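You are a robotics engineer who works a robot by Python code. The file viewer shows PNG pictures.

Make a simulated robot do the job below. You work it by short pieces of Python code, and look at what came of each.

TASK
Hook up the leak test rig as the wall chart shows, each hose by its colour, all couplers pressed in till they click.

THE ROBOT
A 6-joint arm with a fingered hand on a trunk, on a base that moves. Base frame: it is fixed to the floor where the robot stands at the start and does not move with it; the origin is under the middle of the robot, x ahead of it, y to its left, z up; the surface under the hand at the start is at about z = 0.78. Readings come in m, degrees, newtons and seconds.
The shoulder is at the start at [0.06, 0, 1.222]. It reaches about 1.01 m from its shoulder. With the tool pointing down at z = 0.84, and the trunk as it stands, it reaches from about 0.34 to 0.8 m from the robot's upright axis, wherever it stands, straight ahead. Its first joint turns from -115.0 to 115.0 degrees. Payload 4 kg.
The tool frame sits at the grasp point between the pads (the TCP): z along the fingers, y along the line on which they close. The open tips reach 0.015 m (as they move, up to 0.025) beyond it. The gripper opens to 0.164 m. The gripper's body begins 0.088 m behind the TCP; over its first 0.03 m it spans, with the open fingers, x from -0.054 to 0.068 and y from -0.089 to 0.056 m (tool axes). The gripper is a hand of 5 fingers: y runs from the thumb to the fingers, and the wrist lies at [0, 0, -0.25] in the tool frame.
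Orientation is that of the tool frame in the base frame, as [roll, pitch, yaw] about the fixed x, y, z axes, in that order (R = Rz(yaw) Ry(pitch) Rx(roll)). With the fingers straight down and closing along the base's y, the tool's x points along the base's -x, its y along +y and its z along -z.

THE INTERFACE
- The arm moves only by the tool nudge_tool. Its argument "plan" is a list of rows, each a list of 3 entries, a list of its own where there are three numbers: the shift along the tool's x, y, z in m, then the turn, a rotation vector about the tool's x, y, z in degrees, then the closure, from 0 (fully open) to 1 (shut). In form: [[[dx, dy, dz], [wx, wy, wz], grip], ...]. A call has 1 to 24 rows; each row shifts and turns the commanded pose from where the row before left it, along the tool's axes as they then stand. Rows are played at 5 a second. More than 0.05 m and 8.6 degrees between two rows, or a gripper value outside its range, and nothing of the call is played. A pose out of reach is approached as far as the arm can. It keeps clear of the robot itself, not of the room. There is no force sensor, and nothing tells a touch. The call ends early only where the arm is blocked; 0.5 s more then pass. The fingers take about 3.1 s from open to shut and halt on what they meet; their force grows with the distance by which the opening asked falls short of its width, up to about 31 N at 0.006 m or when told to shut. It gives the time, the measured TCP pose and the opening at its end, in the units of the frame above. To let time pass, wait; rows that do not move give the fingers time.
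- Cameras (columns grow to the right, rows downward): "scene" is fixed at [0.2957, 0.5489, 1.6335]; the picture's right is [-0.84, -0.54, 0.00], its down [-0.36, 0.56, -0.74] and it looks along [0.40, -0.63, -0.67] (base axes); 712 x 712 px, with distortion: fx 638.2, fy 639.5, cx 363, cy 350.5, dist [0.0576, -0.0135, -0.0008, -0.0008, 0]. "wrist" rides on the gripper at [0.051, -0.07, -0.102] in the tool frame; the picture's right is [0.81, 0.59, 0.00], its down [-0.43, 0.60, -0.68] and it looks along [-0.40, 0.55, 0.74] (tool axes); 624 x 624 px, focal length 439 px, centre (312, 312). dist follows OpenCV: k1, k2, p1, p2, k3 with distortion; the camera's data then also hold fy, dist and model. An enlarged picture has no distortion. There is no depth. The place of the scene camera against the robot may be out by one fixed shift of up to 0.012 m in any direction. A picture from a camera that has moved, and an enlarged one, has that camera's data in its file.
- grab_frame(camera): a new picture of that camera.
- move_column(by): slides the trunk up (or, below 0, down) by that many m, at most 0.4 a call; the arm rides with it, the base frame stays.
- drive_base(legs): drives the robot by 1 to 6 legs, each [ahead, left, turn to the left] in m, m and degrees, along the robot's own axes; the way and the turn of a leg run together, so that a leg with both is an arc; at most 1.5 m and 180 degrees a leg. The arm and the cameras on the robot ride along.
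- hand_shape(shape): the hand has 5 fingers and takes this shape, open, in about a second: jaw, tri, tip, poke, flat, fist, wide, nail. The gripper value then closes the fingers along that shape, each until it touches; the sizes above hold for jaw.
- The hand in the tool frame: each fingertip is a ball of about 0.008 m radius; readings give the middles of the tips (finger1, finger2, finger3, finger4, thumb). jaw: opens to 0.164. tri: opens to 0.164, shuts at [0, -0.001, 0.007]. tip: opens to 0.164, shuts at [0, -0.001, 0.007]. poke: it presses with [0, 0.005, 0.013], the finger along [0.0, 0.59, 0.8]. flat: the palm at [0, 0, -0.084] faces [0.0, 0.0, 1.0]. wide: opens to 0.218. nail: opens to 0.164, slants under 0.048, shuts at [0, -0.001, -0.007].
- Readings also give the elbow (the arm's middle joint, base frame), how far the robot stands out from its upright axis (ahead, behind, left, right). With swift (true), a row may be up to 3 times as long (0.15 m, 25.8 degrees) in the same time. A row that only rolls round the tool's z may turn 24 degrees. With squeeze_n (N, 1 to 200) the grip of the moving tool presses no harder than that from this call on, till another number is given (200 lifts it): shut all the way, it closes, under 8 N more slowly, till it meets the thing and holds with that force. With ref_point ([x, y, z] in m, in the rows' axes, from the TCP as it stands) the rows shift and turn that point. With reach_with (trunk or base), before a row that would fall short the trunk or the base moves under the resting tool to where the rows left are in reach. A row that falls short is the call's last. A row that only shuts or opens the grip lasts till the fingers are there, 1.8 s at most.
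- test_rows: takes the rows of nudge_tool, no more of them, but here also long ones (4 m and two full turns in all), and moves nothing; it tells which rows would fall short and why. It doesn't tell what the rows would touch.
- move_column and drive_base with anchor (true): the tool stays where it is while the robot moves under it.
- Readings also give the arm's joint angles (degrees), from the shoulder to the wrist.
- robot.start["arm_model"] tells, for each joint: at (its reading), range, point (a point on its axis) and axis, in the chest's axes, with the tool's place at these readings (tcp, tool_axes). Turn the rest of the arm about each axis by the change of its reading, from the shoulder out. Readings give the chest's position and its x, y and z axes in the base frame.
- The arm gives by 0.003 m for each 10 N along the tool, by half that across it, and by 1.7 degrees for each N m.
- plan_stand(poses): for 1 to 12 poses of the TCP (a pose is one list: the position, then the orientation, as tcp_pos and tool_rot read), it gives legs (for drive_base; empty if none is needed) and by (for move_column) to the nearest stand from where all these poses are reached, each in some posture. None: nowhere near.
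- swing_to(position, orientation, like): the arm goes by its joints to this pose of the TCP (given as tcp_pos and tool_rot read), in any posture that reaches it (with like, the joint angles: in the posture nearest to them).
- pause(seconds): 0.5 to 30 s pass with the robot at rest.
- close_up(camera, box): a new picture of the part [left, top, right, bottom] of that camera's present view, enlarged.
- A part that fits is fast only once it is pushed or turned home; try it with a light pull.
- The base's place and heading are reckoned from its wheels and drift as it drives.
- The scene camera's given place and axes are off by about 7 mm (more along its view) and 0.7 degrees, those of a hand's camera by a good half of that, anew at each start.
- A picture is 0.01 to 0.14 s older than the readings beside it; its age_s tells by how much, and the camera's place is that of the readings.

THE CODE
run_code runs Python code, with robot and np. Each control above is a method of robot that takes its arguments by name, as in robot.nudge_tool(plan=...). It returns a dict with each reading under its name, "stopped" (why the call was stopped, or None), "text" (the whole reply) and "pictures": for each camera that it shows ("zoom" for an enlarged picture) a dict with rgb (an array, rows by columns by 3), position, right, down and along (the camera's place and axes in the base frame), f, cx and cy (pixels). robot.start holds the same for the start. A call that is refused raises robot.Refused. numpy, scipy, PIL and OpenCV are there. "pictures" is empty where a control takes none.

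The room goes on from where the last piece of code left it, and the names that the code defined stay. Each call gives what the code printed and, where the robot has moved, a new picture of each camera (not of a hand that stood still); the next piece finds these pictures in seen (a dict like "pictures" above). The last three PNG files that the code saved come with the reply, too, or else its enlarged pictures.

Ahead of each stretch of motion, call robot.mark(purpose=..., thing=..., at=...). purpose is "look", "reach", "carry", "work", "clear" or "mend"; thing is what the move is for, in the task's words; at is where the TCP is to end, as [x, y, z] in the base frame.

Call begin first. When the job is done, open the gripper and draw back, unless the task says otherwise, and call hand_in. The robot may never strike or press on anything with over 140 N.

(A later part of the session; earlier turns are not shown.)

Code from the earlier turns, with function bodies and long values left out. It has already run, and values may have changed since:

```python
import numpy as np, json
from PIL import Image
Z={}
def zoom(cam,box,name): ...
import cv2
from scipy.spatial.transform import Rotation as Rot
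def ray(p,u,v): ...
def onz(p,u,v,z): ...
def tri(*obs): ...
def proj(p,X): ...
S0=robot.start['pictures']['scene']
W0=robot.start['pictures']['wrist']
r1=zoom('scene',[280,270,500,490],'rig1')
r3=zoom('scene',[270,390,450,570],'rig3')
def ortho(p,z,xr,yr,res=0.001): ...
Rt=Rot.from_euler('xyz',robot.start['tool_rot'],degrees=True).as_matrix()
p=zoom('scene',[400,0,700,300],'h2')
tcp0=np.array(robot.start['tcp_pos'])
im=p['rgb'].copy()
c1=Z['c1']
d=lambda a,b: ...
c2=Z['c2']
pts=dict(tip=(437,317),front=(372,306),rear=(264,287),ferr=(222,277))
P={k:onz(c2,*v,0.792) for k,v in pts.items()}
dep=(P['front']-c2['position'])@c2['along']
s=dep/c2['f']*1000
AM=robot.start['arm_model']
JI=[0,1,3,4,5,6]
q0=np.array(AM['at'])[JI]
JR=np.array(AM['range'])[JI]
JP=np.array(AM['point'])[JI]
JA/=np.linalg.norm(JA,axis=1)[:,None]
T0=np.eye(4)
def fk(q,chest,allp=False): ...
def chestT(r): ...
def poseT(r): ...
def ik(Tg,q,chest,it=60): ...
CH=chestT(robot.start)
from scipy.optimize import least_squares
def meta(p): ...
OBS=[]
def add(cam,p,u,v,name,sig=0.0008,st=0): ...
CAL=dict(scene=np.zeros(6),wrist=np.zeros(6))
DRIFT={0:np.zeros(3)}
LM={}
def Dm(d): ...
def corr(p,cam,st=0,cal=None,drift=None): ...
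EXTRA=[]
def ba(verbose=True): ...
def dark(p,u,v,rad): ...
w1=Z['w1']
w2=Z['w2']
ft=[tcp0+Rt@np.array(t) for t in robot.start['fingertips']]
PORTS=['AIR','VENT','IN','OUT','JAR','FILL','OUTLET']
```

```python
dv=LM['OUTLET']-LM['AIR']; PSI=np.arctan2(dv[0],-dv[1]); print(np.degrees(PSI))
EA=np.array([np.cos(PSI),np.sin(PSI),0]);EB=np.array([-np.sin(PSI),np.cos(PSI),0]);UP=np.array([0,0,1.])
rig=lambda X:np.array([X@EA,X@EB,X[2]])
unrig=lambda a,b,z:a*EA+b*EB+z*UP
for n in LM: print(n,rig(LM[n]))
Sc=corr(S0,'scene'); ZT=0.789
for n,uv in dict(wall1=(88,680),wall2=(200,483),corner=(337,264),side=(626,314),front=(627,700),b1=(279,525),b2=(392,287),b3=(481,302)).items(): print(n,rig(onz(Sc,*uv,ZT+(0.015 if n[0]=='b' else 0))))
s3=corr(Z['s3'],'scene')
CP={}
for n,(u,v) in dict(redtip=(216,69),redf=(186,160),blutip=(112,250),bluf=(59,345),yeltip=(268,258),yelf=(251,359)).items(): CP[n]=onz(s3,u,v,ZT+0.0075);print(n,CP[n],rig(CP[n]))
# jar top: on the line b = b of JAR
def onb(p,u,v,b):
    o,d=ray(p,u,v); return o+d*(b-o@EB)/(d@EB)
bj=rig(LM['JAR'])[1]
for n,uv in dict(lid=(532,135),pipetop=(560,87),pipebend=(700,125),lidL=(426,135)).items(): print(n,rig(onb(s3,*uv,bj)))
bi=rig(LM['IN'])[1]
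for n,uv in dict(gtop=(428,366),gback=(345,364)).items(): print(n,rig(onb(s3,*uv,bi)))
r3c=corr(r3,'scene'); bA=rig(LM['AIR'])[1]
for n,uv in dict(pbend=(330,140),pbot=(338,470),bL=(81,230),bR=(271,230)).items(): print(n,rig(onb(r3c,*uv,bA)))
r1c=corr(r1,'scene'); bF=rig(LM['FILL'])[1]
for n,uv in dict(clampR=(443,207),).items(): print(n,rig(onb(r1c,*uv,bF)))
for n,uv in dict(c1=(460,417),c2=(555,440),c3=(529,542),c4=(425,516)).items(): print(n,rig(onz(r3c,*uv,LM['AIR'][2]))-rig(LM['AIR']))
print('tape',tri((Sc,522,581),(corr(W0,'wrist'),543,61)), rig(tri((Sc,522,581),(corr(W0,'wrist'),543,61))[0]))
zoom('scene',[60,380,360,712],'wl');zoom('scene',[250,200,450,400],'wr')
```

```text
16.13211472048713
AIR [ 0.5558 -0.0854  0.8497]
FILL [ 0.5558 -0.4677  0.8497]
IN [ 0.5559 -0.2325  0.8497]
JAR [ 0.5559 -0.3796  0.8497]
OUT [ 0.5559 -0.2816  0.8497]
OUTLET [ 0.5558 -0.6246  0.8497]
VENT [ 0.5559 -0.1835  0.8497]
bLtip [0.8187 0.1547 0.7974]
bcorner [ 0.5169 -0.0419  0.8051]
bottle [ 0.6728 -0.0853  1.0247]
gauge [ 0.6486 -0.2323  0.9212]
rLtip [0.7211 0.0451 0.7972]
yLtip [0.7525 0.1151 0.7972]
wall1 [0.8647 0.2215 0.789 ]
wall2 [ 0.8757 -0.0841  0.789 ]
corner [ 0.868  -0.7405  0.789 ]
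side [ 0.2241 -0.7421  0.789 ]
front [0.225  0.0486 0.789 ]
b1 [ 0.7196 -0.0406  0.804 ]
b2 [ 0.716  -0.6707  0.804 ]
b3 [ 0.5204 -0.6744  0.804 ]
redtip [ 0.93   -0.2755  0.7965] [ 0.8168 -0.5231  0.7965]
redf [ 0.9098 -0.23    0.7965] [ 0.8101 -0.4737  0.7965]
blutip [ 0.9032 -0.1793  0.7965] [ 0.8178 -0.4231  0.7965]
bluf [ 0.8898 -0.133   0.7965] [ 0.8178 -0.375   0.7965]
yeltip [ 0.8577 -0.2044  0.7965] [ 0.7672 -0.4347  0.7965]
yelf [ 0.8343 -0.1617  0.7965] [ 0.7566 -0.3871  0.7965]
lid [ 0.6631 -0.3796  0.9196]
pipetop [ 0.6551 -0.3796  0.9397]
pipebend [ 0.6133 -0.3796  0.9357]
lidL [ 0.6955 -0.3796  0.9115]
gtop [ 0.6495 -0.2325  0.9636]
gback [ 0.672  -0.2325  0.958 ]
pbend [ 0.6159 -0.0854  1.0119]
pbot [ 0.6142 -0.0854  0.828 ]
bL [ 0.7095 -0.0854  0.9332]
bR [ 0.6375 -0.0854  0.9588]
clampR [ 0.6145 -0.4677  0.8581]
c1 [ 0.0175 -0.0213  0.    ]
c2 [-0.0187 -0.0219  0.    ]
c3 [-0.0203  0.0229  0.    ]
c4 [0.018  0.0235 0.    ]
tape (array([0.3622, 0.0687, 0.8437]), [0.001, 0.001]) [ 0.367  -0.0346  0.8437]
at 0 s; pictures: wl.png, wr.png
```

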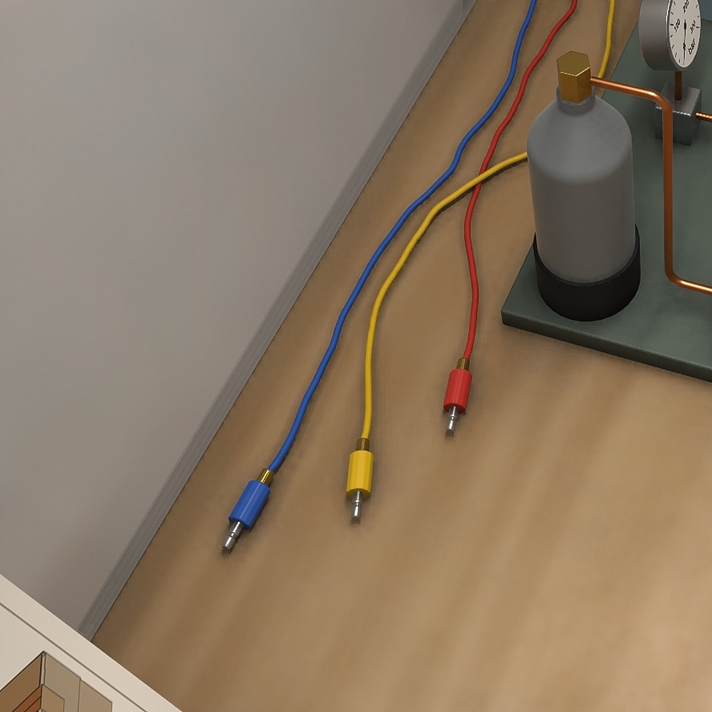

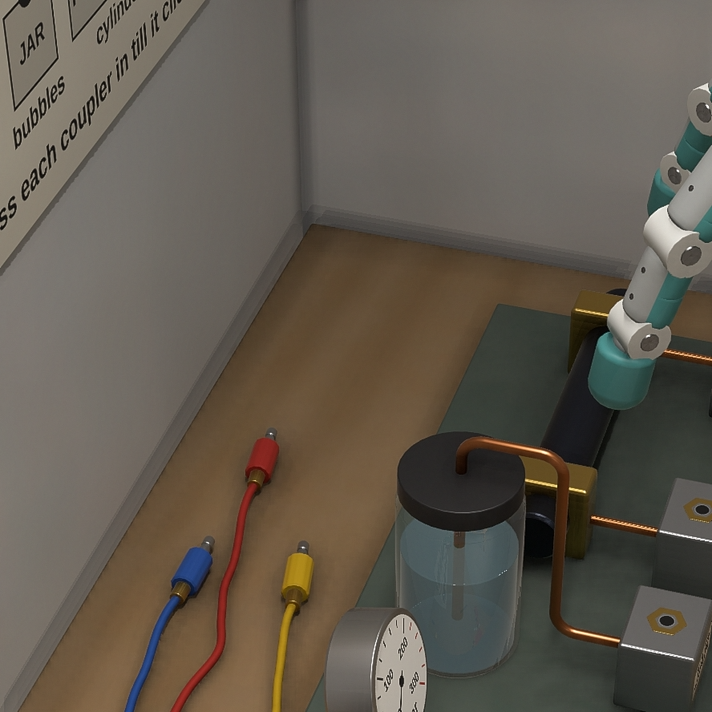

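```python
def segd(P,A,B):
    A=np.array(A);B=np.array(B);d=B-A;t=np.clip((P-A)@d/(d@d+1e-12),0,1);return np.linalg.norm(P-(A+t[:,None]*d),axis=1)
def boxd(P,lo,hi):
    return np.linalg.norm(np.maximum(0,np.maximum(np.array(lo)-P,P-np.array(hi))),axis=1)
def cyld(P,a,b,r,z1):
    return np.hypot(np.maximum(0,np.hypot(P[:,0]-a,P[:,1]-b)-r),np.maximum(0,P[:,2]-z1))
def envd(X):
    P=np.c_[X@EA,X@EB,X[:,2]]; D={}
    D['wall']=np.where(P[:,2]>0.98,0.860,0.866)-P[:,0]; D['side']=P[:,1]+0.737
    D['table']=boxd(P,[0.222,-0.74,0.74],[0.87,0.6,ZT])
    D['bottle']=np.minimum(cyld(P,0.673,-0.085,0.037,0.985),cyld(P,0.673,-0.085,0.015,1.025))
    D['pipe']=np.minimum(segd(P,[0.673,-0.085,1.012],[0.615,-0.085,1.012]),segd(P,[0.615,-0.085,0.83],[0.615,-0.085,1.012]))-0.004
    D['gauge']=boxd(P,[0.645,-0.268,0.8],[0.677,-0.197,0.96])
    D['jar']=np.minimum(cyld(P,0.665,-0.38,0.032,0.92),np.minimum(segd(P,[0.663,-0.38,0.94],[0.613,-0.38,0.94]),segd(P,[0.613,-0.38,0.83],[0.613,-0.38,0.94]))-0.004)
    D['cyl']=boxd(P,[0.612,-0.66,0.8],[0.69,-0.43,0.865])
    D['board']=boxd(P,[0.517,-0.675,0.78],[0.72,-0.04,0.805])
    D['blocks']=np.min([boxd(P,[0.536,b0,0.8],[0.575,b1,0.85]) for b0,b1 in [(-0.108,-0.063),(-0.305,-0.16),(-0.402,-0.357),(-0.49,-0.445),(-0.647,-0.602)]],axis=0)
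    D['tape']=boxd(P,[0.25,-0.15,0.78],[0.425,0.17,0.86])
    return D
FANG=np.radians([108,36,-36,-108,180])
def handS(r):
    S=[]
    for a in FANG:
        e=np.array([np.sin(a),np.cos(a),0])
        for rr,z,rad in [(r,0.007,0.008),(r,-0.012,0.011),(0.5*r+0.027,-0.042,0.012),(0.043,-0.08,0.012)]: S.append([*(e*rr+[0,0,z]),rad])
    S+=[[0,0,-0.10,0.056],[0,0,-0.15,0.035],[0,0,-0.185,0.048],[0,0,-0.25,0.056],[0.057,-0.079,-0.113,0.024],[0.035,-0.048,-0.125,0.018]]
    return np.array(S)
def clear(q,chest,r=0.025,skiptips=True):
    T,pts,axs=fk(q,chest,True); H=handS(r); X=H[:,:3]@T[:3,:3].T+T[:3,3]; rad=H[:,3]
    lab=['f']*20+['palm','neck','link','wrist','cam','cambr']
    w=pts[4]; fa=np.array([w-axs[3]*s for s in np.arange(0.05,0.42,0.04)]); X=np.vstack([X,fa,pts[2]]); rad=np.r_[rad,np.linspace(0.048,0.065,len(fa)),0.07]; lab+=['fore']*len(fa)+['elbow']
    best=(9,)
    for k,d in envd(X).items():
        d=d-rad
        if skiptips and k in('table','blocks'): d[:20]=9
        i=d.argmin()
        if d[i]<best[0]: best=(round(float(d[i]),3),k,lab[i])
    return best
def Rhand(p,h,alpha,gap=0):
    # p: pin direction; h: unit vector from the coupler's axis to the hand's side; gap: angle of the pinching gap from tool +y to +x
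    a=np.radians(alpha); z=p*np.cos(a)-h*np.sin(a); g=-p*np.sin(a)-h*np.cos(a)
    R=np.array([np.cross(g,z),g,z]).T
    return R@Rot.from_euler('z',gap,degrees=True).as_matrix()
def gdir(gap): return np.array([np.sin(np.radians(gap)),np.cos(np.radians(gap)),0])
def mk(R,X,loc):
    T=np.eye(4);T[:3,:3]=R;T[:3,3]=X-R@loc;return T
def sols(Tg,chest):
    out=[]
    az=-np.degrees(np.arctan2(*(Tg[:3,3]-0.25*Tg[:3,2]-chest[:3,3])[[1,0]]))
    for s5,s6 in [(0,50),(70,50),(-70,50),(0,-40),(70,-50),(-70,-50)]:
        q,e=ik(Tg,[az,30,80,s5,s6,0],chest)
        q[3:]=(q[3:]+180)%360-180
        if e<1e-3 and not any(np.abs(q-o).max()<1 for o in out) and q[2]>0: out.append(q)
    return out
inl=lambda q:np.all(q>JR[:,0]+1)&np.all(q<JR[:,1]-1)
def rotv(v,ax,deg): return Rot.from_rotvec(np.array(ax)*np.radians(deg)).apply(v)
for name,(t,f) in dict(y=('yeltip','yelf'),r=('redtip','redf'),b=('blutip','bluf')).items():
  p=CP[t]-CP[f];p/=np.linalg.norm(p); X=CP[f]+0.003*p
  for gap in (0,288):
    for yaw in (0,-10,10):
      for roll in (-10,0,10):
        pp=rotv(p,UP,yaw); h=rotv(UP,pp,roll)
        Tg=mk(Rhand(pp,h,48,gap),X,gdir(gap)*0.0165+[0,0,0.007])
        q,e=ik(Tg,q0,CH)
        print(name,gap,yaw,roll,np.round(q),round(e,3),inl(q),clear(q,CH,0.03))
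```

```text
y 0 0 -10 [   1.  102.   10.  -47.   62. -102.] 0.005 True (0.005, 'board', 'f')
y 0 0 0 [  2.  85.  43. -57.  44. -81.] 0.0 True (0.003, 'jar', 'f')
y 0 0 10 [  3.  79.  56. -69.  32. -62.] 0.0 True (-0.019, 'gauge', 'wrist')
y 0 -10 -10 [  0.  94.  23. -47.  65. -91.] 0.03 True (-0.008, 'jar', 'f')
y 0 -10 0 [  1.  95.  23. -49.  57. -84.] 0.0 True (0.005, 'board', 'f')
y 0 -10 10 [  2.  83.  46. -60.  42. -63.] 0.0 True (-0.016, 'jar', 'cam')
y 0 10 -10 [  1.  86.  40. -57.  45. -95.] 0.0 True (0.005, 'board', 'f')
y 0 10 0 [  3.  80.  53. -65.  33. -80.] 0.0 True (-0.013, 'gauge', 'wrist')
y 0 10 10 [  5.  76.  62. -79.  23. -60.] 0.0 True (-0.021, 'gauge', 'link')
y 288 0 -10 [   1.  100.   14.  -48.   61. -173.] 0.005 False (0.005, 'board', 'f')
y 288 0 0 [   2.   85.   43.  -57.   44. -153.] 0.0 True (0.003, 'jar', 'f')
y 288 0 10 [   3.   79.   56.  -69.   32. -134.] 0.0 True (-0.019, 'gauge', 'wrist')
y 288 -10 -10 [   0.   97.   18.  -46.   66. -165.] 0.032 True (-0.008, 'board', 'f')
y 288 -10 0 [   1.   95.   23.  -49.   57. -156.] 0.0 True (0.005, 'board', 'f')
y 288 -10 10 [   2.   83.   46.  -60.   42. -135.] 0.0 True (-0.004, 'gauge', 'wrist')
y 288 10 -10 [   1.   86.   40.  -57.   45. -167.] 0.0 True (0.005, 'board', 'f')
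y 288 10 0 [   3.   80.   53.  -65.   33. -152.] 0.0 True (-0.013, 'gauge', 'wrist')
y 288 10 10 [   5.   76.   62.  -79.   23. -132.] 0.0 True (-0.021, 'gauge', 'link')
r 0 0 -10 [   5.   96.   18.  -44.   59. -104.] 0.092 True (-0.011, 'jar', 'palm')
r 0 0 0 [  6.  95.  20. -43.  50. -98.] 0.062 True (-0.001, 'jar', 'palm')
r 0 0 10 [  8.  94.  23. -45.  41. -89.] 0.035 True (0.008, 'jar', 'palm')
r 0 -10 -10 [  5.  96.  17. -42.  66. -97.] 0.119 True (-0.025, 'jar', 'palm')
r 0 -10 0 [  5.  95.  19. -43.  58. -90.] 0.086 True (-0.012, 'jar', 'palm')
r 0 -10 10 [  6.  94.  22. -45.  49. -82.] 0.055 True (-0.001, 'jar', 'palm')
r 0 10 -10 [   6.   96.   19.  -44.   51. -111.] 0.067 True (0.0, 'jar', 'palm')
r 0 10 0 [   7.   95.   22.  -43.   42. -106.] 0.041 True (0.009, 'jar', 'palm')
r 0 10 10 [  9.  94.  25. -44.  33. -99.] 0.016 True (0.002, 'jar', 'link')
r 288 0 -10 [   5.   98.   15.  -43.   60. -177.] 0.093 False (-0.01, 'jar', 'palm')
r 288 0 0 [   6.   97.   16.  -43.   51. -171.] 0.064 False (0.001, 'jar', 'palm')
r 288 0 10 [   8.   96.   19.  -44.   42. -163.] 0.036 True (0.01, 'jar', 'palm')
r 288 -10 -10 [   5.   97.   14.  -42.   67. -170.] 0.12 True (-0.023, 'jar', 'palm')
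r 288 -10 0 [   5.   97.   15.  -42.   59. -164.] 0.087 True (-0.011, 'jar', 'palm')
r 288 -10 10 [   6.   97.   18.  -45.   50. -155.] 0.057 True (0.001, 'jar', 'palm')
r 288 10 -10 [   6.   98.   15.  -44.   52. -185.] 0.069 False (0.002, 'jar', 'palm')
r 288 10 0 [   7.   97.   18.  -42.   43. -179.] 0.043 False (0.01, 'wall', 'cam')
r 288 10 10 [   9.   96.   21.  -42.   34. -172.] 0.018 False (0.003, 'jar', 'link')
b 0 0 -10 [ -2.  95.  19. -43.  69. -92.] 0.091 True (-0.003, 'board', 'f')
b 0 0 0 [ -1.  95.  21. -45.  60. -84.] 0.057 True (0.018, 'board', 'f')
b 0 0 10 [ -1.  94.  24. -49.  51. -74.] 0.025 True (0.004, 'jar', 'cam')
b 0 -10 -10 [ -2.  95.  18. -40.  76. -86.] 0.119 True (-0.006, 'jar', 'f')
b 0 -10 0 [ -2.  95.  20. -42.  68. -78.] 0.083 True (-0.001, 'board', 'f')
b 0 -10 10 [ -1.  94.  23. -46.  59. -69.] 0.05 True (0.006, 'jar', 'cam')
b 0 10 -10 [ -2.  95.  20. -45.  62. -98.] 0.063 True (0.016, 'board', 'f')
b 0 10 0 [ -1.  94.  23. -47.  53. -91.] 0.032 True (0.025, 'jar', 'cam')
b 0 10 10 [  1. 100.  13. -47.  48. -86.] 0.001 True (0.01, 'wall', 'f')
b 288 0 -10 [  -2.   97.   15.  -43.   70. -165.] 0.092 True (-0.003, 'board', 'f')
b 288 0 0 [  -1.   97.   17.  -44.   62. -158.] 0.058 True (0.015, 'wall', 'cam')
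b 288 0 10 [  -1.   96.   20.  -48.   53. -148.] 0.026 True (0.015, 'wall', 'cam')
b 288 -10 -10 [  -2.   97.   15.  -40.   77. -158.] 0.121 True (-0.006, 'jar', 'f')
b 288 -10 0 [  -2.   97.   16.  -42.   69. -151.] 0.085 True (0.001, 'board', 'f')
b 288 -10 10 [  -1.   96.   18.  -46.   61. -142.] 0.051 True (0.016, 'board', 'f')
b 288 10 -10 [  -2.   98.   16.  -45.   63. -172.] 0.065 False (-0.002, 'wall', 'cam')
b 288 10 0 [  -1.   97.   18.  -46.   54. -164.] 0.033 True (-0.004, 'wall', 'cam')
b 288 10 10 [   1.   99.   16.  -48.   47. -157.] 0.001 True (-0.003, 'wall', 'cam')
at 0 s; pictures: none, as the robot has not moved
```

```python
def pose6(T): return [float(x) for x in T[:3,3]]+[float(x) for x in Rot.from_matrix(T[:3,:3]).as_euler('xyz',degrees=True)]
G={}
for name,(t,f) in dict(y=('yeltip','yelf'),r=('redtip','redf'),b=('blutip','bluf')).items():
    p=CP[t]-CP[f];p/=np.linalg.norm(p); X=CP[f]+0.003*p
    G[name]=mk(Rhand(p,UP,48,0),X,gdir(0)*0.0165+[0,0,0.007])
for k in (['y'],['r'],['b'],['y','r','b']):
    try:
        r=robot.plan_stand(poses=[pose6(G[n]) for n in k]); print(k,r['text'])
    except Exception as e: print(k,e)
zoom('scene',[560,480,712,712],'base')
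```

```text
['y'] legs: [[0.15, 0.0, 0.0]]
by: 0.0
['r'] legs: [[0.225, -0.075, 0.0]]
by: 0.0
['b'] legs: [[0.225, -0.075, 0.0]]
by: 0.0
['y', 'r', 'b'] legs: [[0.225, -0.075, 0.0]]
by: 0.0
at 0 s; pictures: scene, wrist, base.png
```

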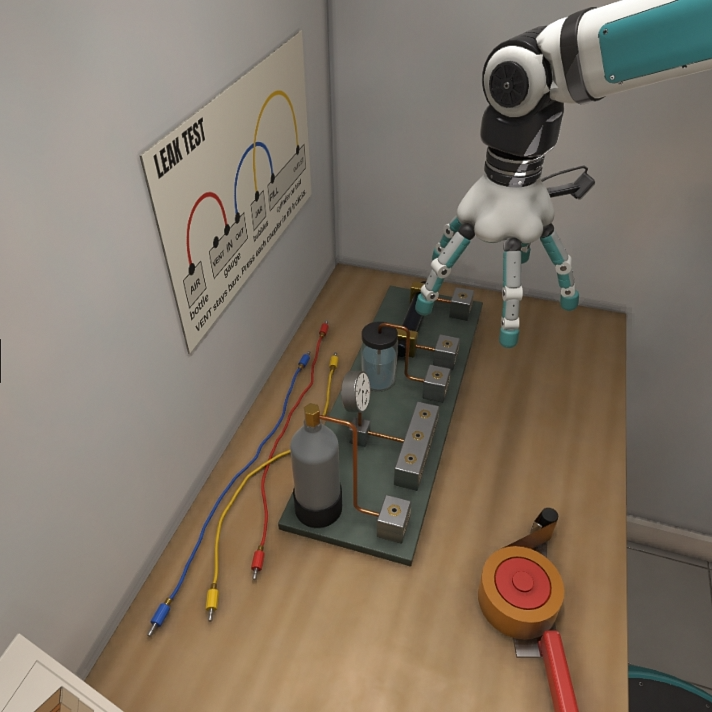

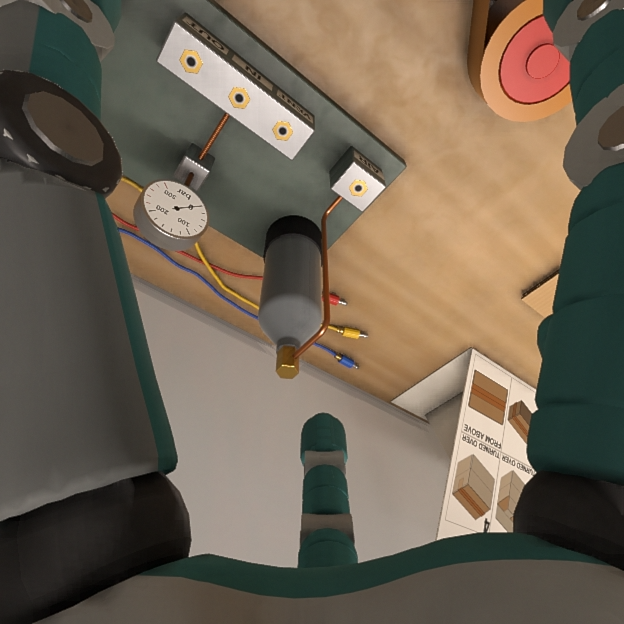

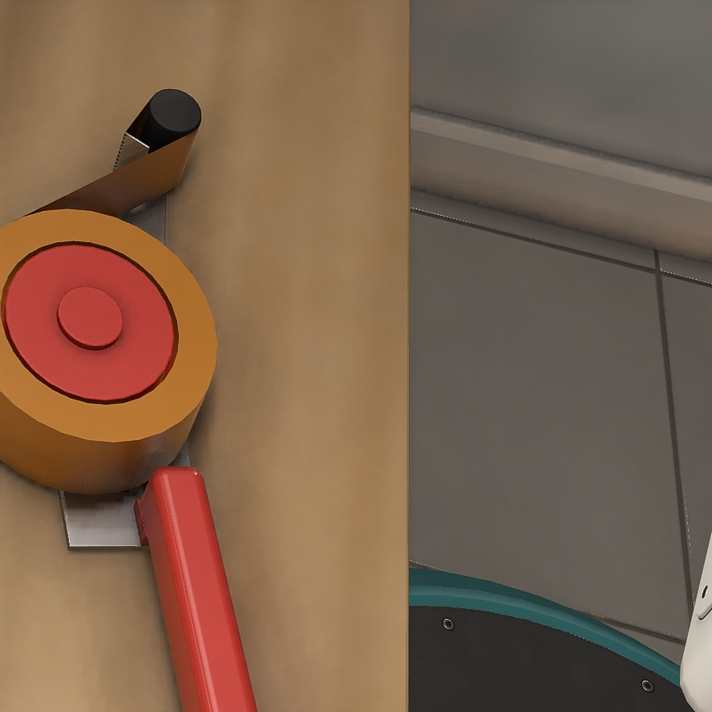

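```python
pb=corr(Z['base'],'scene')
for uv in [(681,670),(690,620),(711,545),(695,705)]:
    o,d=ray(pb,*uv); t=-(o[:2]@d[:2])/(d[:2]@d[:2]); X=o+t*d; print(uv,X,np.hypot(*X[:2]),rig(X))
for z in (0.1,0.2,0.3): print(z,[np.round(np.hypot(*onz(pb,*uv,z)[:2]),3) for uv in [(412,570),(560,597),(680,660)]])
print(rig(onz(pb,412,208,0)),rig(onz(pb,711,285,0)))
for z in (0.5,0.79,0.9,1.0,1.1,1.22,1.4): print(z,[np.round(proj(Sc,unrig(a,b,z))) for a,b in [(0,0),(0.1,0),(0.15,0),(0.0,-0.2),(0.1,-0.2)]])
im=S0['rgb'][600:712,620:712]; Image.fromarray(im).resize((736,896),Image.BICUBIC).save('cr.png')
```

```text
(681, 670) [ 0.081  -0.031   0.6555] 0.08677666843382083 [ 0.0692 -0.0523  0.6555]
(690, 620) [ 0.0907 -0.0331  0.6936] 0.09653118375660653 [ 0.0779 -0.057   0.6936]
(711, 545) [ 0.1026 -0.0352  0.7517] 0.10842310988349421 [ 0.0887 -0.0623  0.7517]
(695, 705) [ 0.0689 -0.028   0.6394] 0.07431785869829287 [ 0.0584 -0.046   0.6394]
0.1 [np.float64(0.352), np.float64(0.366), np.float64(0.369)]
0.2 [np.float64(0.305), np.float64(0.31), np.float64(0.307)]
0.3 [np.float64(0.264), np.float64(0.256), np.float64(0.247)]
[ 0.0171 -0.7386  0.    ] [-0.2367 -0.7368  0.    ]
0.5 [array([737., 796.]), array([663., 771.]), array([628., 759.]), array([720., 661.]), array([657., 642.])]
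0.79 [array([831., 723.]), array([736., 693.]), array([691., 680.]), array([796., 571.]), array([717., 551.])]
0.9 [array([880., 684.]), array([774., 654.]), array([724., 639.]), array([834., 527.]), array([748., 507.])]
1.0 [array([935., 642.]), array([816., 610.]), array([760., 595.]), array([876., 479.]), array([780., 459.])]
1.1 [array([1004.,  590.]), array([868., 556.]), array([804., 541.]), array([926., 423.]), array([819., 403.])]
1.22 [array([1113.,  508.]), array([949., 474.]), array([873., 458.]), array([1000.,  338.]), array([877., 319.])]
1.4 [array([1362.,  315.]), array([1138.,  284.]), array([1033.,  270.]), array([1159.,  159.]), array([1000.,  145.])]
at 0 s; pictures: cr.png
```

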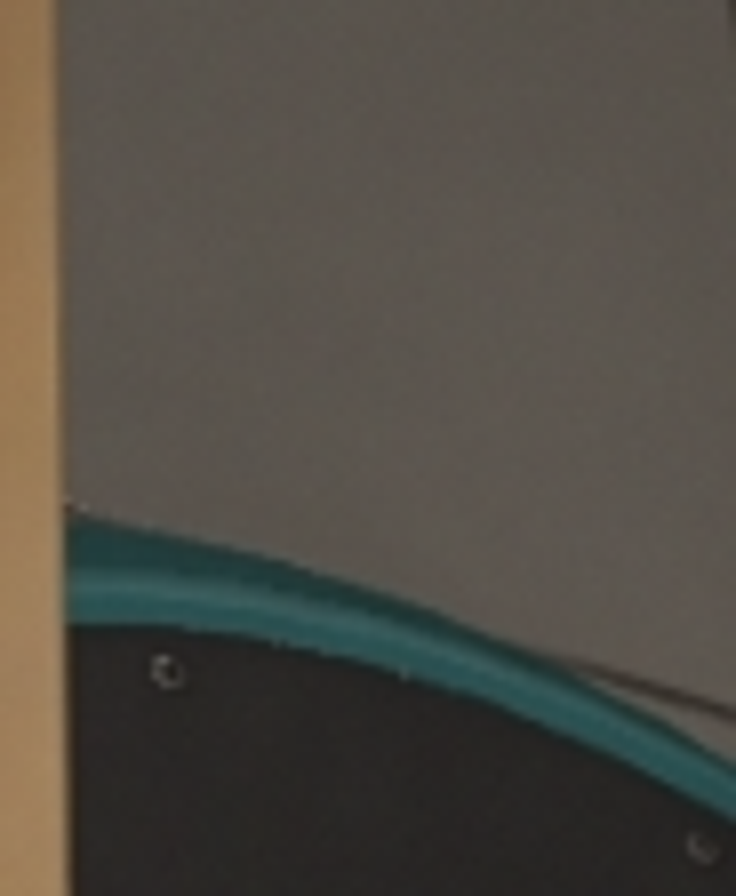

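```python
def chest_at(a,b,hd,z):
    T=np.eye(4);T[:3,:3]=Rot.from_euler('z',hd,degrees=True).as_matrix();T[:3,3]=unrig(a,b,z);return T
LOC=np.array([0,0.0165,0.007])
def graspT(X,p,alpha=48,yaw=0,roll=0,gap=0):
    pp=rotv(p,UP,yaw); h=rotv(UP,pp,roll)
    return mk(Rhand(pp,h,alpha,gap),X,gdir(gap)*0.0165+[0,0,0.007])
ends={}
for name,(t,f) in dict(y=('yeltip','yelf'),r=('redtip','redf'),b=('blutip','bluf')).items():
    p=CP[t]-CP[f];p/=np.linalg.norm(p); ends[name]=(CP[f]+0.003*p,p)
for a,b in [(0.05,-0.05),(0.05,-0.12),(0.05,-0.2),(0.07,-0.12),(0.07,-0.2)]:
  for z in (1.15,1.221,1.3):
    ch=chest_at(a,b,16,z); out=[]
    for name in 'yrb':
        best=None
        for yaw in (-8,0,8):
            for roll in (-6,0,6):
                q,e=ik(graspT(*ends[name],50,yaw,roll),[10,80,50,-50,50,-80],ch,25)
                if e<1e-3 and inl(q) and q[2]>28:
                    c=clear(q,ch,0.026)
                    if best is None or c[0]>best[0][0]: best=(c,yaw,roll,np.round(q).astype(int).tolist())
        out.append(best)
    print(a,b,z); [print('    ',o) for o in out]
```

```text
0.05 -0.05 1.15
     ((0.011, 'board', 'f'), -8, -6, [16, 71, 58, -52, 53, -79])
     ((0.015, 'wall', 'f'), 8, 6, [24, 74, 52, -53, 34, -88])
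     ((0.006, 'wall', 'f'), 8, 6, [15, 72, 56, -55, 43, -72])
0.05 -0.05 1.221
     ((0.011, 'board', 'f'), -8, -6, [16, 81, 51, -53, 52, -77])
     ((0.015, 'wall', 'f'), 8, 6, [24, 84, 43, -54, 33, -86])
     ((0.006, 'wall', 'f'), 8, 6, [15, 82, 48, -56, 42, -70])
0.05 -0.05 1.3
     ((0.011, 'board', 'f'), -8, -6, [16, 95, 35, -52, 53, -79])
     None
     ((0.006, 'wall', 'f'), 8, 6, [15, 97, 30, -54, 44, -73])
0.05 -0.12 1.15
     ((0.011, 'board', 'f'), -8, -6, [10, 68, 64, -52, 55, -73])
     ((0.015, 'wall', 'f'), 8, 6, [18, 69, 62, -59, 35, -76])
     ((0.006, 'wall', 'f'), 8, 6, [9, 69, 61, -56, 46, -66])
0.05 -0.12 1.221
     ((0.011, 'board', 'f'), -8, -6, [10, 78, 57, -53, 54, -71])
     ((0.015, 'wall', 'f'), 8, 6, [18, 79, 55, -62, 33, -73])
     ((0.006, 'wall', 'f'), 8, 6, [9, 79, 54, -58, 44, -63])
0.05 -0.12 1.3
     ((0.011, 'board', 'f'), -8, -6, [10, 91, 44, -53, 54, -71])
     ((0.015, 'wall', 'f'), 8, 6, [18, 92, 41, -61, 34, -74])
     ((0.006, 'wall', 'f'), 8, 6, [9, 92, 40, -57, 45, -64])
0.05 -0.2 1.15
     ((0.011, 'board', 'f'), -8, -6, [3, 67, 67, -50, 58, -68])
     ((0.015, 'wall', 'f'), 8, 6, [12, 66, 69, -62, 37, -67])
     ((0.006, 'wall', 'f'), 8, 6, [2, 68, 64, -55, 49, -60])
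0.05 -0.2 1.221
     ((0.011, 'board', 'f'), -8, -6, [3, 76, 60, -51, 56, -65])
     ((0.015, 'wall', 'f'), 8, 6, [12, 75, 62, -65, 36, -63])
     ((0.006, 'wall', 'f'), 8, 6, [2, 77, 57, -57, 47, -57])
0.05 -0.2 1.3
     ((0.011, 'board', 'f'), -8, -6, [3, 89, 48, -51, 56, -65])
     ((0.015, 'wall', 'f'), 8, 6, [12, 87, 51, -66, 36, -61])
     ((0.006, 'wall', 'f'), 8, 6, [2, 90, 45, -57, 47, -57])
0.07 -0.12 1.15
     ((0.011, 'board', 'f'), -8, -6, [10, 65, 70, -54, 53, -70])
     ((0.015, 'wall', 'f'), 8, 6, [19, 66, 68, -63, 33, -71])
     ((0.006, 'wall', 'f'), 8, 6, [9, 66, 68, -59, 44, -62])
0.07 -0.12 1.221
     ((0.011, 'board', 'f'), -8, -6, [10, 74, 64, -56, 51, -67])
     ((0.015, 'wall', 'f'), 8, 6, [19, 76, 61, -67, 32, -67])
     ((0.006, 'wall', 'f'), 8, 6, [9, 76, 62, -61, 42, -58])
0.07 -0.12 1.3
     ((0.011, 'board', 'f'), -8, -6, [10, 87, 53, -56, 51, -66])
     ((0.015, 'wall', 'f'), 8, 6, [19, 88, 50, -68, 31, -66])
     ((0.006, 'wall', 'f'), 8, 6, [9, 88, 50, -62, 42, -57])
0.07 -0.2 1.15
     ((0.011, 'board', 'f'), -8, -6, [3, 64, 73, -52, 56, -65])
     ((0.015, 'wall', 'f'), 8, 6, [12, 63, 74, -66, 36, -62])
     ((0.006, 'wall', 'f'), 8, 6, [2, 65, 71, -58, 47, -56])
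0.07 -0.2 1.221
     ((0.011, 'board', 'f'), -8, -6, [3, 73, 67, -53, 54, -62])
     ((0.015, 'wall', 'f'), 8, 6, [12, 72, 68, -70, 34, -57])
     ((0.006, 'wall', 'f'), 8, 6, [2, 74, 64, -60, 45, -53])
0.07 -0.2 1.3
     ((0.011, 'board', 'f'), -8, -6, [3, 85, 56, -54, 53, -61])
     ((0.015, 'wall', 'f'), 8, 6, [12, 84, 58, -72, 34, -55])
     ((0.006, 'wall', 'f'), 8, 6, [2, 86, 53, -61, 45, -52])
at 0 s; pictures: none, as the robot has not moved
```

```python
def hvec(az): return -EA*np.cos(np.radians(az))+EB*np.sin(np.radians(az))   # az 0: hand toward the robot, +90: hand to the left
def insT(port,az,alpha=47,up=0.0):
    return mk(Rhand(-UP,hvec(az),alpha,0),LM[port]+UP*(0.033+up),LOC)
for port in ['OUTLET','JAR','FILL','OUT','IN','AIR']:
  for z in (1.221,1.42):
    ch=chest_at(0.05,-0.15,16,z); print(port,z)
    for az in (-80,-50,-20,10,40,70):
        ss=sols(insT(port,az),ch)
        if ss: print('   ',az,clear(ss[0],ch,0.015),[ (np.round(q).astype(int).tolist(),bool(inl(q))) for q in ss])
```

```text
OUTLET 1.221
    -50 (-0.096, 'side', 'wrist') [([63, 79, 48, 43, 80, -131], False), ([63, 79, 48, -137, -80, 49], False)]
    -20 (-0.012, 'side', 'wrist') [([64, 63, 81, 65, 54, -133], True), ([64, 63, 81, -115, -54, 47], True)]
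    10 (0.047, 'board', 'f') [([60, 53, 103, 105, 36, -148], True), ([60, 53, 103, -75, -36, 32], True)]
    40 (0.047, 'board', 'f') [([49, 50, 113, -14, -30, 6], True), ([49, 50, 113, 166, 30, -174], False)]
    70 (0.021, 'blocks', 'cam') [([37, 51, 109, -131, 32, 159], True), ([37, 51, 109, 49, -32, -21], True)]
OUTLET 1.42
    -20 (-0.012, 'side', 'wrist') [([64, 93, 55, 67, 52, -137], True), ([64, 93, 55, -113, -52, 43], True)]
    10 (0.047, 'board', 'f') [([60, 83, 80, 115, 38, -160], True), ([60, 83, 80, -65, -38, 20], True)]
    40 (0.047, 'board', 'f') [([49, 81, 91, -11, -38, 2], True), ([49, 81, 91, 169, 38, -178], False)]
    70 (0.021, 'blocks', 'cam') [([37, 82, 87, -139, 38, 169], True), ([37, 82, 87, 41, -38, -11], True)]
JAR 1.221
    -80 (0.034, 'cyl', 'f') [([46, 62, 84, 39, 72, -151], True), ([46, 62, 83, -141, -72, 29], True)]
    -50 (0.041, 'jar', 'f') [([50, 53, 104, 62, 55, -152], True), ([50, 53, 104, -118, -55, 28], True)]
    -20 (0.046, 'jar', 'f') [([49, 46, 123, 101, 44, -166], True), ([49, 46, 123, -79, -44, 14], True)]
    10 (0.047, 'board', 'f') [([38, 44, 135, 152, 46, -179], False), ([38, 44, 135, -28, -46, 0], True)]
    40 (0.043, 'jar', 'f') [([19, 44, 136, -159, 47, 180], False), ([19, 44, 136, 21, -47, 0], True)]
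    70 (0.021, 'blocks', 'cam') [([6, 46, 125, -108, 44, 168], True), ([6, 46, 125, 72, -44, -12], True)]
JAR 1.42
    -80 (0.034, 'cyl', 'f') [([46, 91, 58, 40, 68, -153], True), ([46, 91, 58, -141, -68, 27], True)]
    -50 (0.041, 'jar', 'f') [([50, 83, 82, 67, 51, -161], True), ([50, 83, 82, -113, -51, 19], True)]
    -20 (0.046, 'jar', 'f') [([49, 79, 101, 111, 47, -180], False), ([49, 79, 101, -69, -47, 0], True)]
    10 (0.047, 'board', 'f') [([38, 79, 112, -24, -57, -6], True), ([38, 79, 112, 156, 57, 174], False)]
    40 (0.043, 'jar', 'f') [([19, 79, 113, -162, 58, -175], False), ([19, 79, 113, 18, -58, 5], True)]
    70 (0.021, 'blocks', 'cam') [([6, 79, 103, -118, 48, -178], False), ([6, 79, 103, 62, -48, 2], True)]
FILL 1.221
    -80 (0.017, 'side', 'wrist') [([51, 70, 65, 34, 82, -147], False), ([51, 70, 65, -146, -82, 33], False)]
    -50 (0.045, 'cyl', 'f') [([56, 59, 89, 53, 62, -145], True), ([56, 59, 89, -127, -62, 35], True)]
    -20 (0.047, 'board', 'f') [([56, 50, 111, 86, 45, -154], True), ([56, 50, 111, -94, -45, 26], True)]
    10 (0.047, 'board', 'f') [([48, 46, 126, 136, 41, -172], False), ([48, 46, 126, -44, -41, 8], True)]
    40 (0.047, 'board', 'f') [([33, 45, 130, 8, -42, -1], True), ([33, 45, 130, -172, 42, 179], False)]
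    70 (0.021, 'blocks', 'cam') [([19, 47, 122, -119, 41, 167], True), ([19, 47, 122, 61, -41, -13], True)]
FILL 1.42
    -80 (0.017, 'side', 'wrist') [([51, 107, 23, 33, 86, -145], False), ([51, 107, 23, -147, -86, 35], False), ([51, 119, 0, -147, -94, 41], False)]
    -50 (0.045, 'cyl', 'f') [([56, 88, 65, 56, 58, -150], True), ([56, 88, 65, -124, -58, 30], True)]
    -20 (0.047, 'board', 'f') [([56, 81, 89, 94, 45, -166], True), ([56, 81, 89, -86, -45, 14], True)]
    10 (0.047, 'board', 'f') [([48, 79, 103, 143, 49, 178], False), ([48, 79, 103, -37, -49, -2], True)]
    40 (0.047, 'board', 'f') [([33, 79, 107, 7, -53, 1], True), ([33, 79, 107, -173, 53, -179], False)]
    70 (0.021, 'blocks', 'cam') [([19, 79, 100, -128, 46, 179], False), ([19, 79, 100, 52, -46, -1], True)]
OUT 1.221
    -80 (0.013, 'jar', 'palm') [([38, 55, 98, 46, 63, -154], True), ([38, 55, 98, -134, -63, 26], True)]
    -50 (0.045, 'blocks', 'palm') [([41, 48, 118, 75, 49, -161], True), ([41, 48, 117, -105, -49, 19], True)]
    -20 (0.047, 'board', 'f') [([37, 44, 134, 121, 46, -177], False), ([37, 44, 134, -59, -46, 3], True)]
    10 (0.036, 'tape', 'cam') [([21, 43, 142, -10, -53, -1], True), ([21, 43, 142, 170, 53, 179], False)]
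    40 (0.037, 'tape', 'cam') [([0, 43, 139, -142, 49, -178], False), ([0, 43, 139, 38, -49, 2], True)]
    70 (0.022, 'blocks', 'cam') [([-9, 46, 125, -93, 46, 167], True), ([-9, 46, 125, 87, -46, -13], True)]
OUT 1.42
    -80 (0.013, 'jar', 'palm') [([38, 85, 76, 49, 58, -160], True), ([38, 85, 76, -131, -58, 20], True)]
    -50 (0.045, 'blocks', 'palm') [([42, 80, 96, 84, 47, -173], False), ([42, 80, 96, -96, -47, 7], True)]
    -20 (0.047, 'board', 'f') [([37, 79, 110, 129, 52, 170], True), ([37, 79, 110, -51, -52, -10], True)]
    10 (0.036, 'tape', 'cam') [([21, 80, 118, -9, -64, -4], True), ([21, 80, 118, 171, 64, 176], False)]
    40 (0.037, 'tape', 'cam') [([0, 79, 115, -147, 58, -170], True), ([0, 79, 115, 33, -58, 10], True)]
    70 (0.022, 'blocks', 'cam') [([-9, 79, 103, -103, 47, -178], False), ([-9, 79, 103, 77, -47, 2], True)]
IN 1.221
    -80 (0.034, 'jar', 'palm') [([34, 53, 104, 51, 59, -156], True), ([34, 53, 104, -129, -59, 24], True)]
    -50 (0.045, 'blocks', 'palm') [([36, 47, 123, 84, 47, -165], True), ([36, 47, 123, -96, -47, 15], True)]
    -20 (0.047, 'board', 'f') [([30, 43, 138, 131, 48, 179], False), ([30, 43, 138, -49, -48, -1], True)]
    10 (0.011, 'tape', 'cam') [([11, 43, 144, -1, -55, 0], True), ([11, 43, 144, 179, 55, 180], False)]
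    40 (0.037, 'tape', 'cam') [([-9, 43, 138, -132, 48, -178], False), ([-9, 43, 138, 48, -48, 2], True)]
    70 (0.021, 'blocks', 'cam') [([-16, 46, 123, -85, 47, 166], True), ([-16, 46, 123, 95, -47, -14], True)]
IN 1.42
    -80 (0.034, 'jar', 'palm') [([34, 83, 82, 55, 54, -163], True), ([34, 83, 82, -125, -54, 17], True)]
    -50 (0.045, 'blocks', 'palm') [([36, 79, 101, 93, 47, -179], False), ([36, 79, 101, -87, -47, 1], True)]
    -20 (0.047, 'board', 'f') [([30, 79, 114, 138, 56, 168], True), ([30, 79, 114, -42, -56, -12], True)]
    10 (0.011, 'tape', 'cam') [([11, 81, 119, -1, -67, 0], True), ([11, 81, 119, 179, 67, 180], False)]
    40 (0.037, 'tape', 'cam') [([-9, 79, 114, -139, 56, -168], True), ([-9, 79, 114, 41, -57, 12], True)]
    70 (0.021, 'blocks', 'cam') [([-16, 79, 101, -94, 47, 180], False), ([-16, 79, 101, 86, -47, 0], True)]
AIR 1.221
    -80 (0.038, 'blocks', 'palm') [([17, 49, 116, 69, 51, -161], True), ([17, 49, 116, -111, -51, 19], True)]
    -50 (0.014, 'tape', 'cam') [([15, 44, 133, 112, 46, -177], False), ([15, 44, 133, -68, -46, 3], True)]
    -20 (0.011, 'tape', 'cam') [([0, 43, 144, -19, -54, -3], True), ([0, 43, 144, 161, 53, 177], False)]
    10 (0.011, 'tape', 'cam') [([-22, 43, 142, -151, 52, -176], False), ([-22, 43, 142, 29, -52, 4], True)]
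    40 (0.037, 'tape', 'cam') [([-33, 45, 130, -102, 46, 173], False), ([-33, 45, 130, 78, -46, -7], True)]
    70 (0.04, 'pipe', 'f') [([-34, 50, 112, -62, 53, 158], True), ([-34, 50, 112, 118, -53, -22], True)]
AIR 1.42
    -80 (0.038, 'blocks', 'palm') [([17, 80, 95, 77, 48, -172], False), ([17, 80, 95, -103, -48, 8], True)]
    -50 (0.014, 'tape', 'cam') [([15, 79, 110, 121, 51, 170], True), ([15, 79, 110, -59, -51, -10], True)]
    -20 (0.011, 'tape', 'cam') [([0, 80, 119, -16, -65, -7], True), ([0, 80, 119, 164, 65, 173], False)]
    10 (0.011, 'tape', 'cam') [([-22, 80, 117, -154, 62, -170], True), ([-22, 80, 117, 26, -62, 10], True)]
    40 (0.037, 'tape', 'cam') [([-33, 79, 107, -112, 49, -173], False), ([-33, 79, 107, 68, -49, 7], True)]
    70 (0.04, 'pipe', 'f') [([-34, 81, 90, -69, 50, 169], True), ([-34, 81, 90, 111, -50, -11], True)]
at 0 s; pictures: none, as the robot has not moved
```

```python
Tg=graspT(*ends['y'],50,-6,-6)
robot.mark(purpose='reach',thing='yellow hose coupler',at=[float(x) for x in Tg[:3,3]])
X=unrig(0.05,-0.15,0)
r=robot.drive_base(legs=[[float(X[0]),float(X[1]),0.0]])
print(r['text']); last=r
```

```text
time_s: 1.8
tcp_pos: [0.606, -0.1909, 1.1787]
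tool_rot: [-180.0, -0.2, -179.9]
finger_gap: 0.1641
shape: jaw
fingertips: [[0.0851, -0.0275, 0.0072], [0.0529, 0.0734, 0.007], [-0.0533, 0.0726, 0.0072], [-0.0848, -0.0284, 0.007], [-0.0008, -0.0898, 0.0075]]
joint angles: [8.1, 6.3, 0.0, 109.3, -0.1, 64.5, -98.1]
elbow: [0.2258, -0.1369, 1.5667]
trunk travel left (down, up): [-0.75, 0.24]
robot x, y, heading: [0.0905, -0.1288, 0.2]
stands out: [0.612, 0.348, 0.308, 0.308]
chest position: [0.0917, -0.126, 1.2218]
chest axes: [[1.0, 0.0021, -0.0013], [-0.0021, 1.0, -0.0003], [0.0013, 0.0004, 1.0]]
at 2 s; pictures: scene, wrist
```

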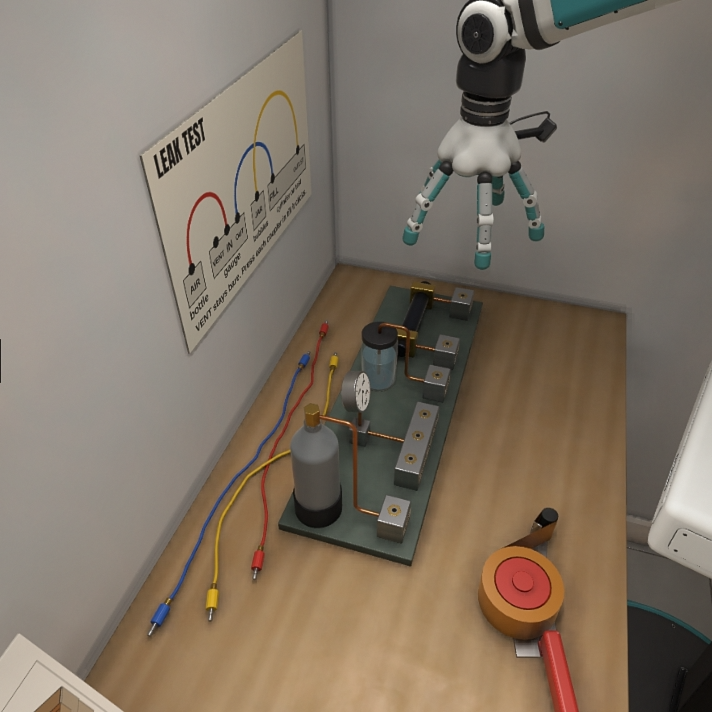

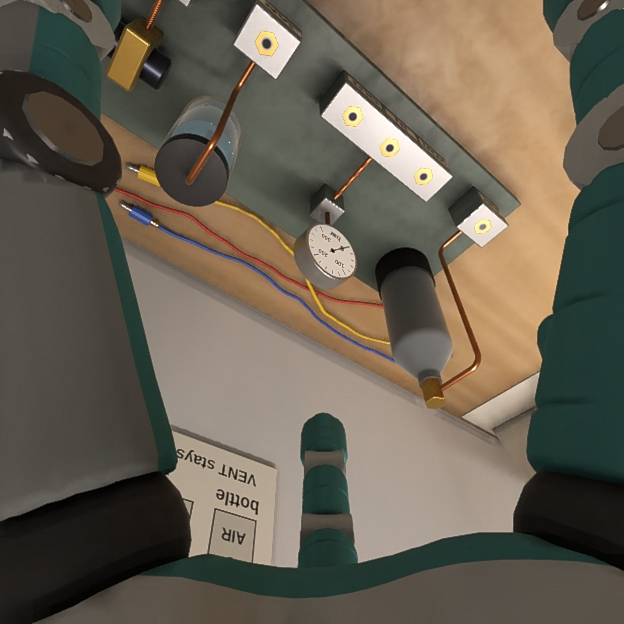

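```python
zoom('wrist',[230,0,530,300],'w3');zoom('wrist',[100,130,220,250],'w4');zoom('scene',[390,130,560,300],'h3')
```

```text
at 2 s; pictures: w3.png, w4.png, h3.png
```

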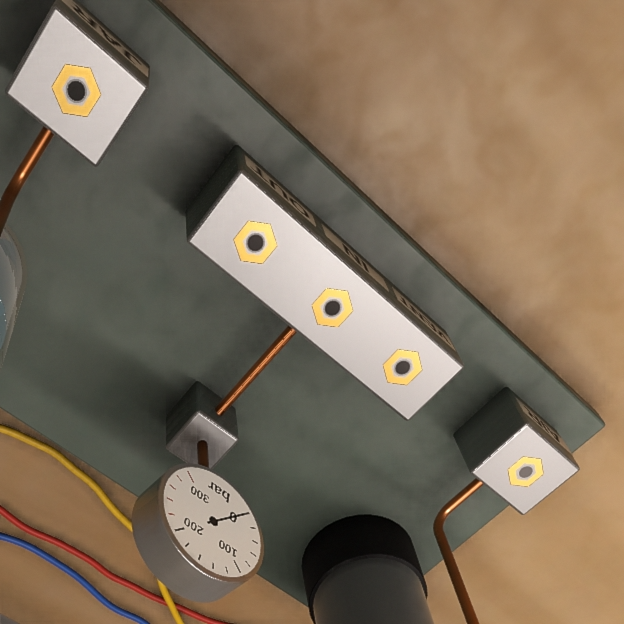

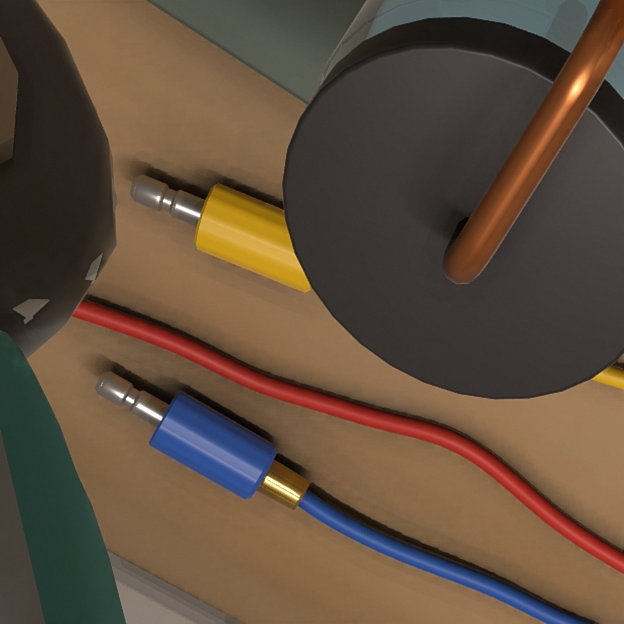

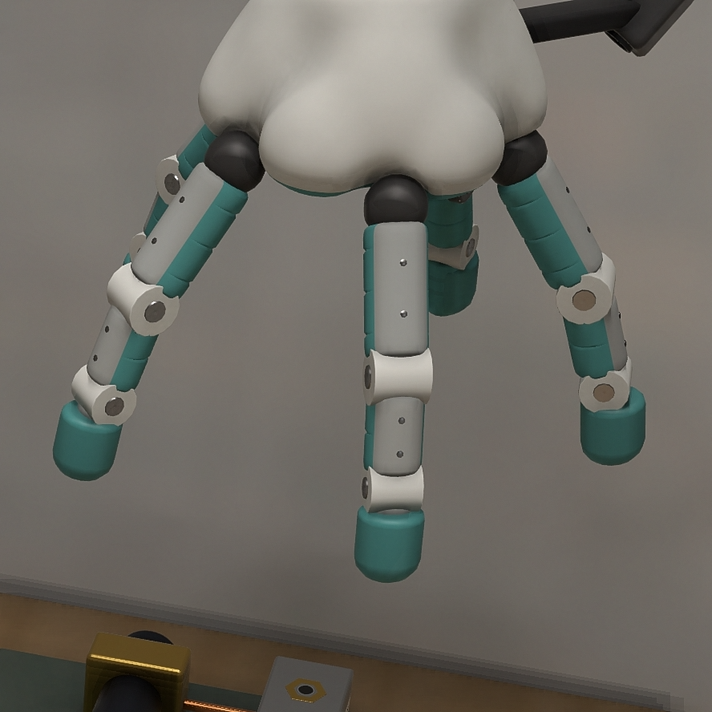

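```python
OBS[:]=[(c,1,m,u,v,n,s) for c,st,m,u,v,n,s in OBS]
w3=Z['w3'];w4=Z['w4']
for n,(u,v) in dict(JAR=(76,90),OUT=(255,242),IN=(332,308),VENT=(402.5,367.5),AIR=(526,472)).items(): add('wrist',w3,*dark(w3,u,v,dict(JAR=13,OUT=11,IN=10,VENT=9,AIR=8)[n]),n,0.0006)
add('wrist',w3,213.5,521,'gauge');add('wrist',w3,605,423,'bcorner',0.002)
add('wrist',seen['wrist'],435,400,'bottle',0.002)
add('wrist',w4,141,190,'yRtip');add('scene',Z['s3'],268.5,258,'yRtip')
add('wrist',w4,106,384,'bRtip');add('scene',Z['s3'],112,251,'bRtip')
add('wrist',w4,301,493,'bRf');add('scene',Z['s3'],59,345,'bRf')
T=poseT(last); ft=[T[:3,3]+T[:3,:3]@np.array(t) for t in last['fingertips']]
add('scene',Z['h3'],612,440,ft[0],0.002);add('scene',Z['h3'],388,556,ft[1],0.002);add('scene',Z['h3'],84,455,ft[2],0.002)
EXTRA.append(lambda lm:[(lm[n][2]-lm['yLtip'][2])/0.001 for n in ['bRtip','yRtip','bRf']])
ba()
print(Z['w3']['position'],seen['wrist']['position'])
```

```text
scene [-0.0048 -0.0046  0.0068  0.0058 -0.0065 -0.0081] 
wrist [-0.0029  0.004   0.0002 -0.005  -0.0016  0.0026] [0.0027 0.0028 0.0015 0.004  0.0035 0.0035] 
drift {0: array([0., 0., 0.]), 1: array([ 0.0011, -0.0019, -0.0024])}
AIR [0.5586 0.0705 0.8529] [0.002  0.0026 0.0041]
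FILL [ 0.664  -0.2962  0.8529] [0.0022 0.0037 0.0041]
IN [ 0.5992 -0.0705  0.8529] [0.0019 0.0027 0.0041]
JAR [ 0.6397 -0.2114  0.8529] [0.002  0.0032 0.0041]
OUT [ 0.6127 -0.1175  0.8529] [0.0019 0.0028 0.0041]
OUTLET [ 0.7072 -0.4469  0.8529] [0.0026 0.0047 0.0041]
VENT [ 0.5857 -0.0235  0.8529] [0.0019 0.0026 0.0041]
bLtip [0.7442 0.3731 0.8013] [0.0037 0.0038 0.005 ]
bRf [ 0.8884 -0.1339  0.8012] [0.0037 0.0032 0.0049]
bRtip [ 0.9022 -0.1803  0.801 ] [0.0038 0.0034 0.0049]
bcorner [0.5094 0.1014 0.808 ] [0.0022 0.0027 0.0045]
bottle [0.671  0.1026 1.0266] [0.0021 0.0026 0.0031]
gauge [ 0.688  -0.0449  0.924 ] [0.0021 0.0026 0.0037]
rLtip [0.6809 0.2412 0.8009] [0.003  0.0031 0.0048]
yLtip [0.6917 0.3169 0.801 ] [0.0032 0.0035 0.0049]
yRtip [ 0.857  -0.2057  0.801 ] [0.0035 0.0034 0.0049]
rms 0.5791081076929706 [(np.int64(33), 'wrist', 'bottle', np.float64(3.1)), (np.int64(23), 'scene', 'k', np.float64(0.9)), (np.int64(41), 'scene', 'k', np.float64(0.7)), (np.int64(18), 'wrist', 'bottle', np.float64(0.6)), (np.int64(42), 'scene', 'k', np.float64(0.6))]
[ 0.5544 -0.2592  1.2801] [ 0.5544 -0.2592  1.2801]
at 2 s; pictures: none, as the robot has not moved
```

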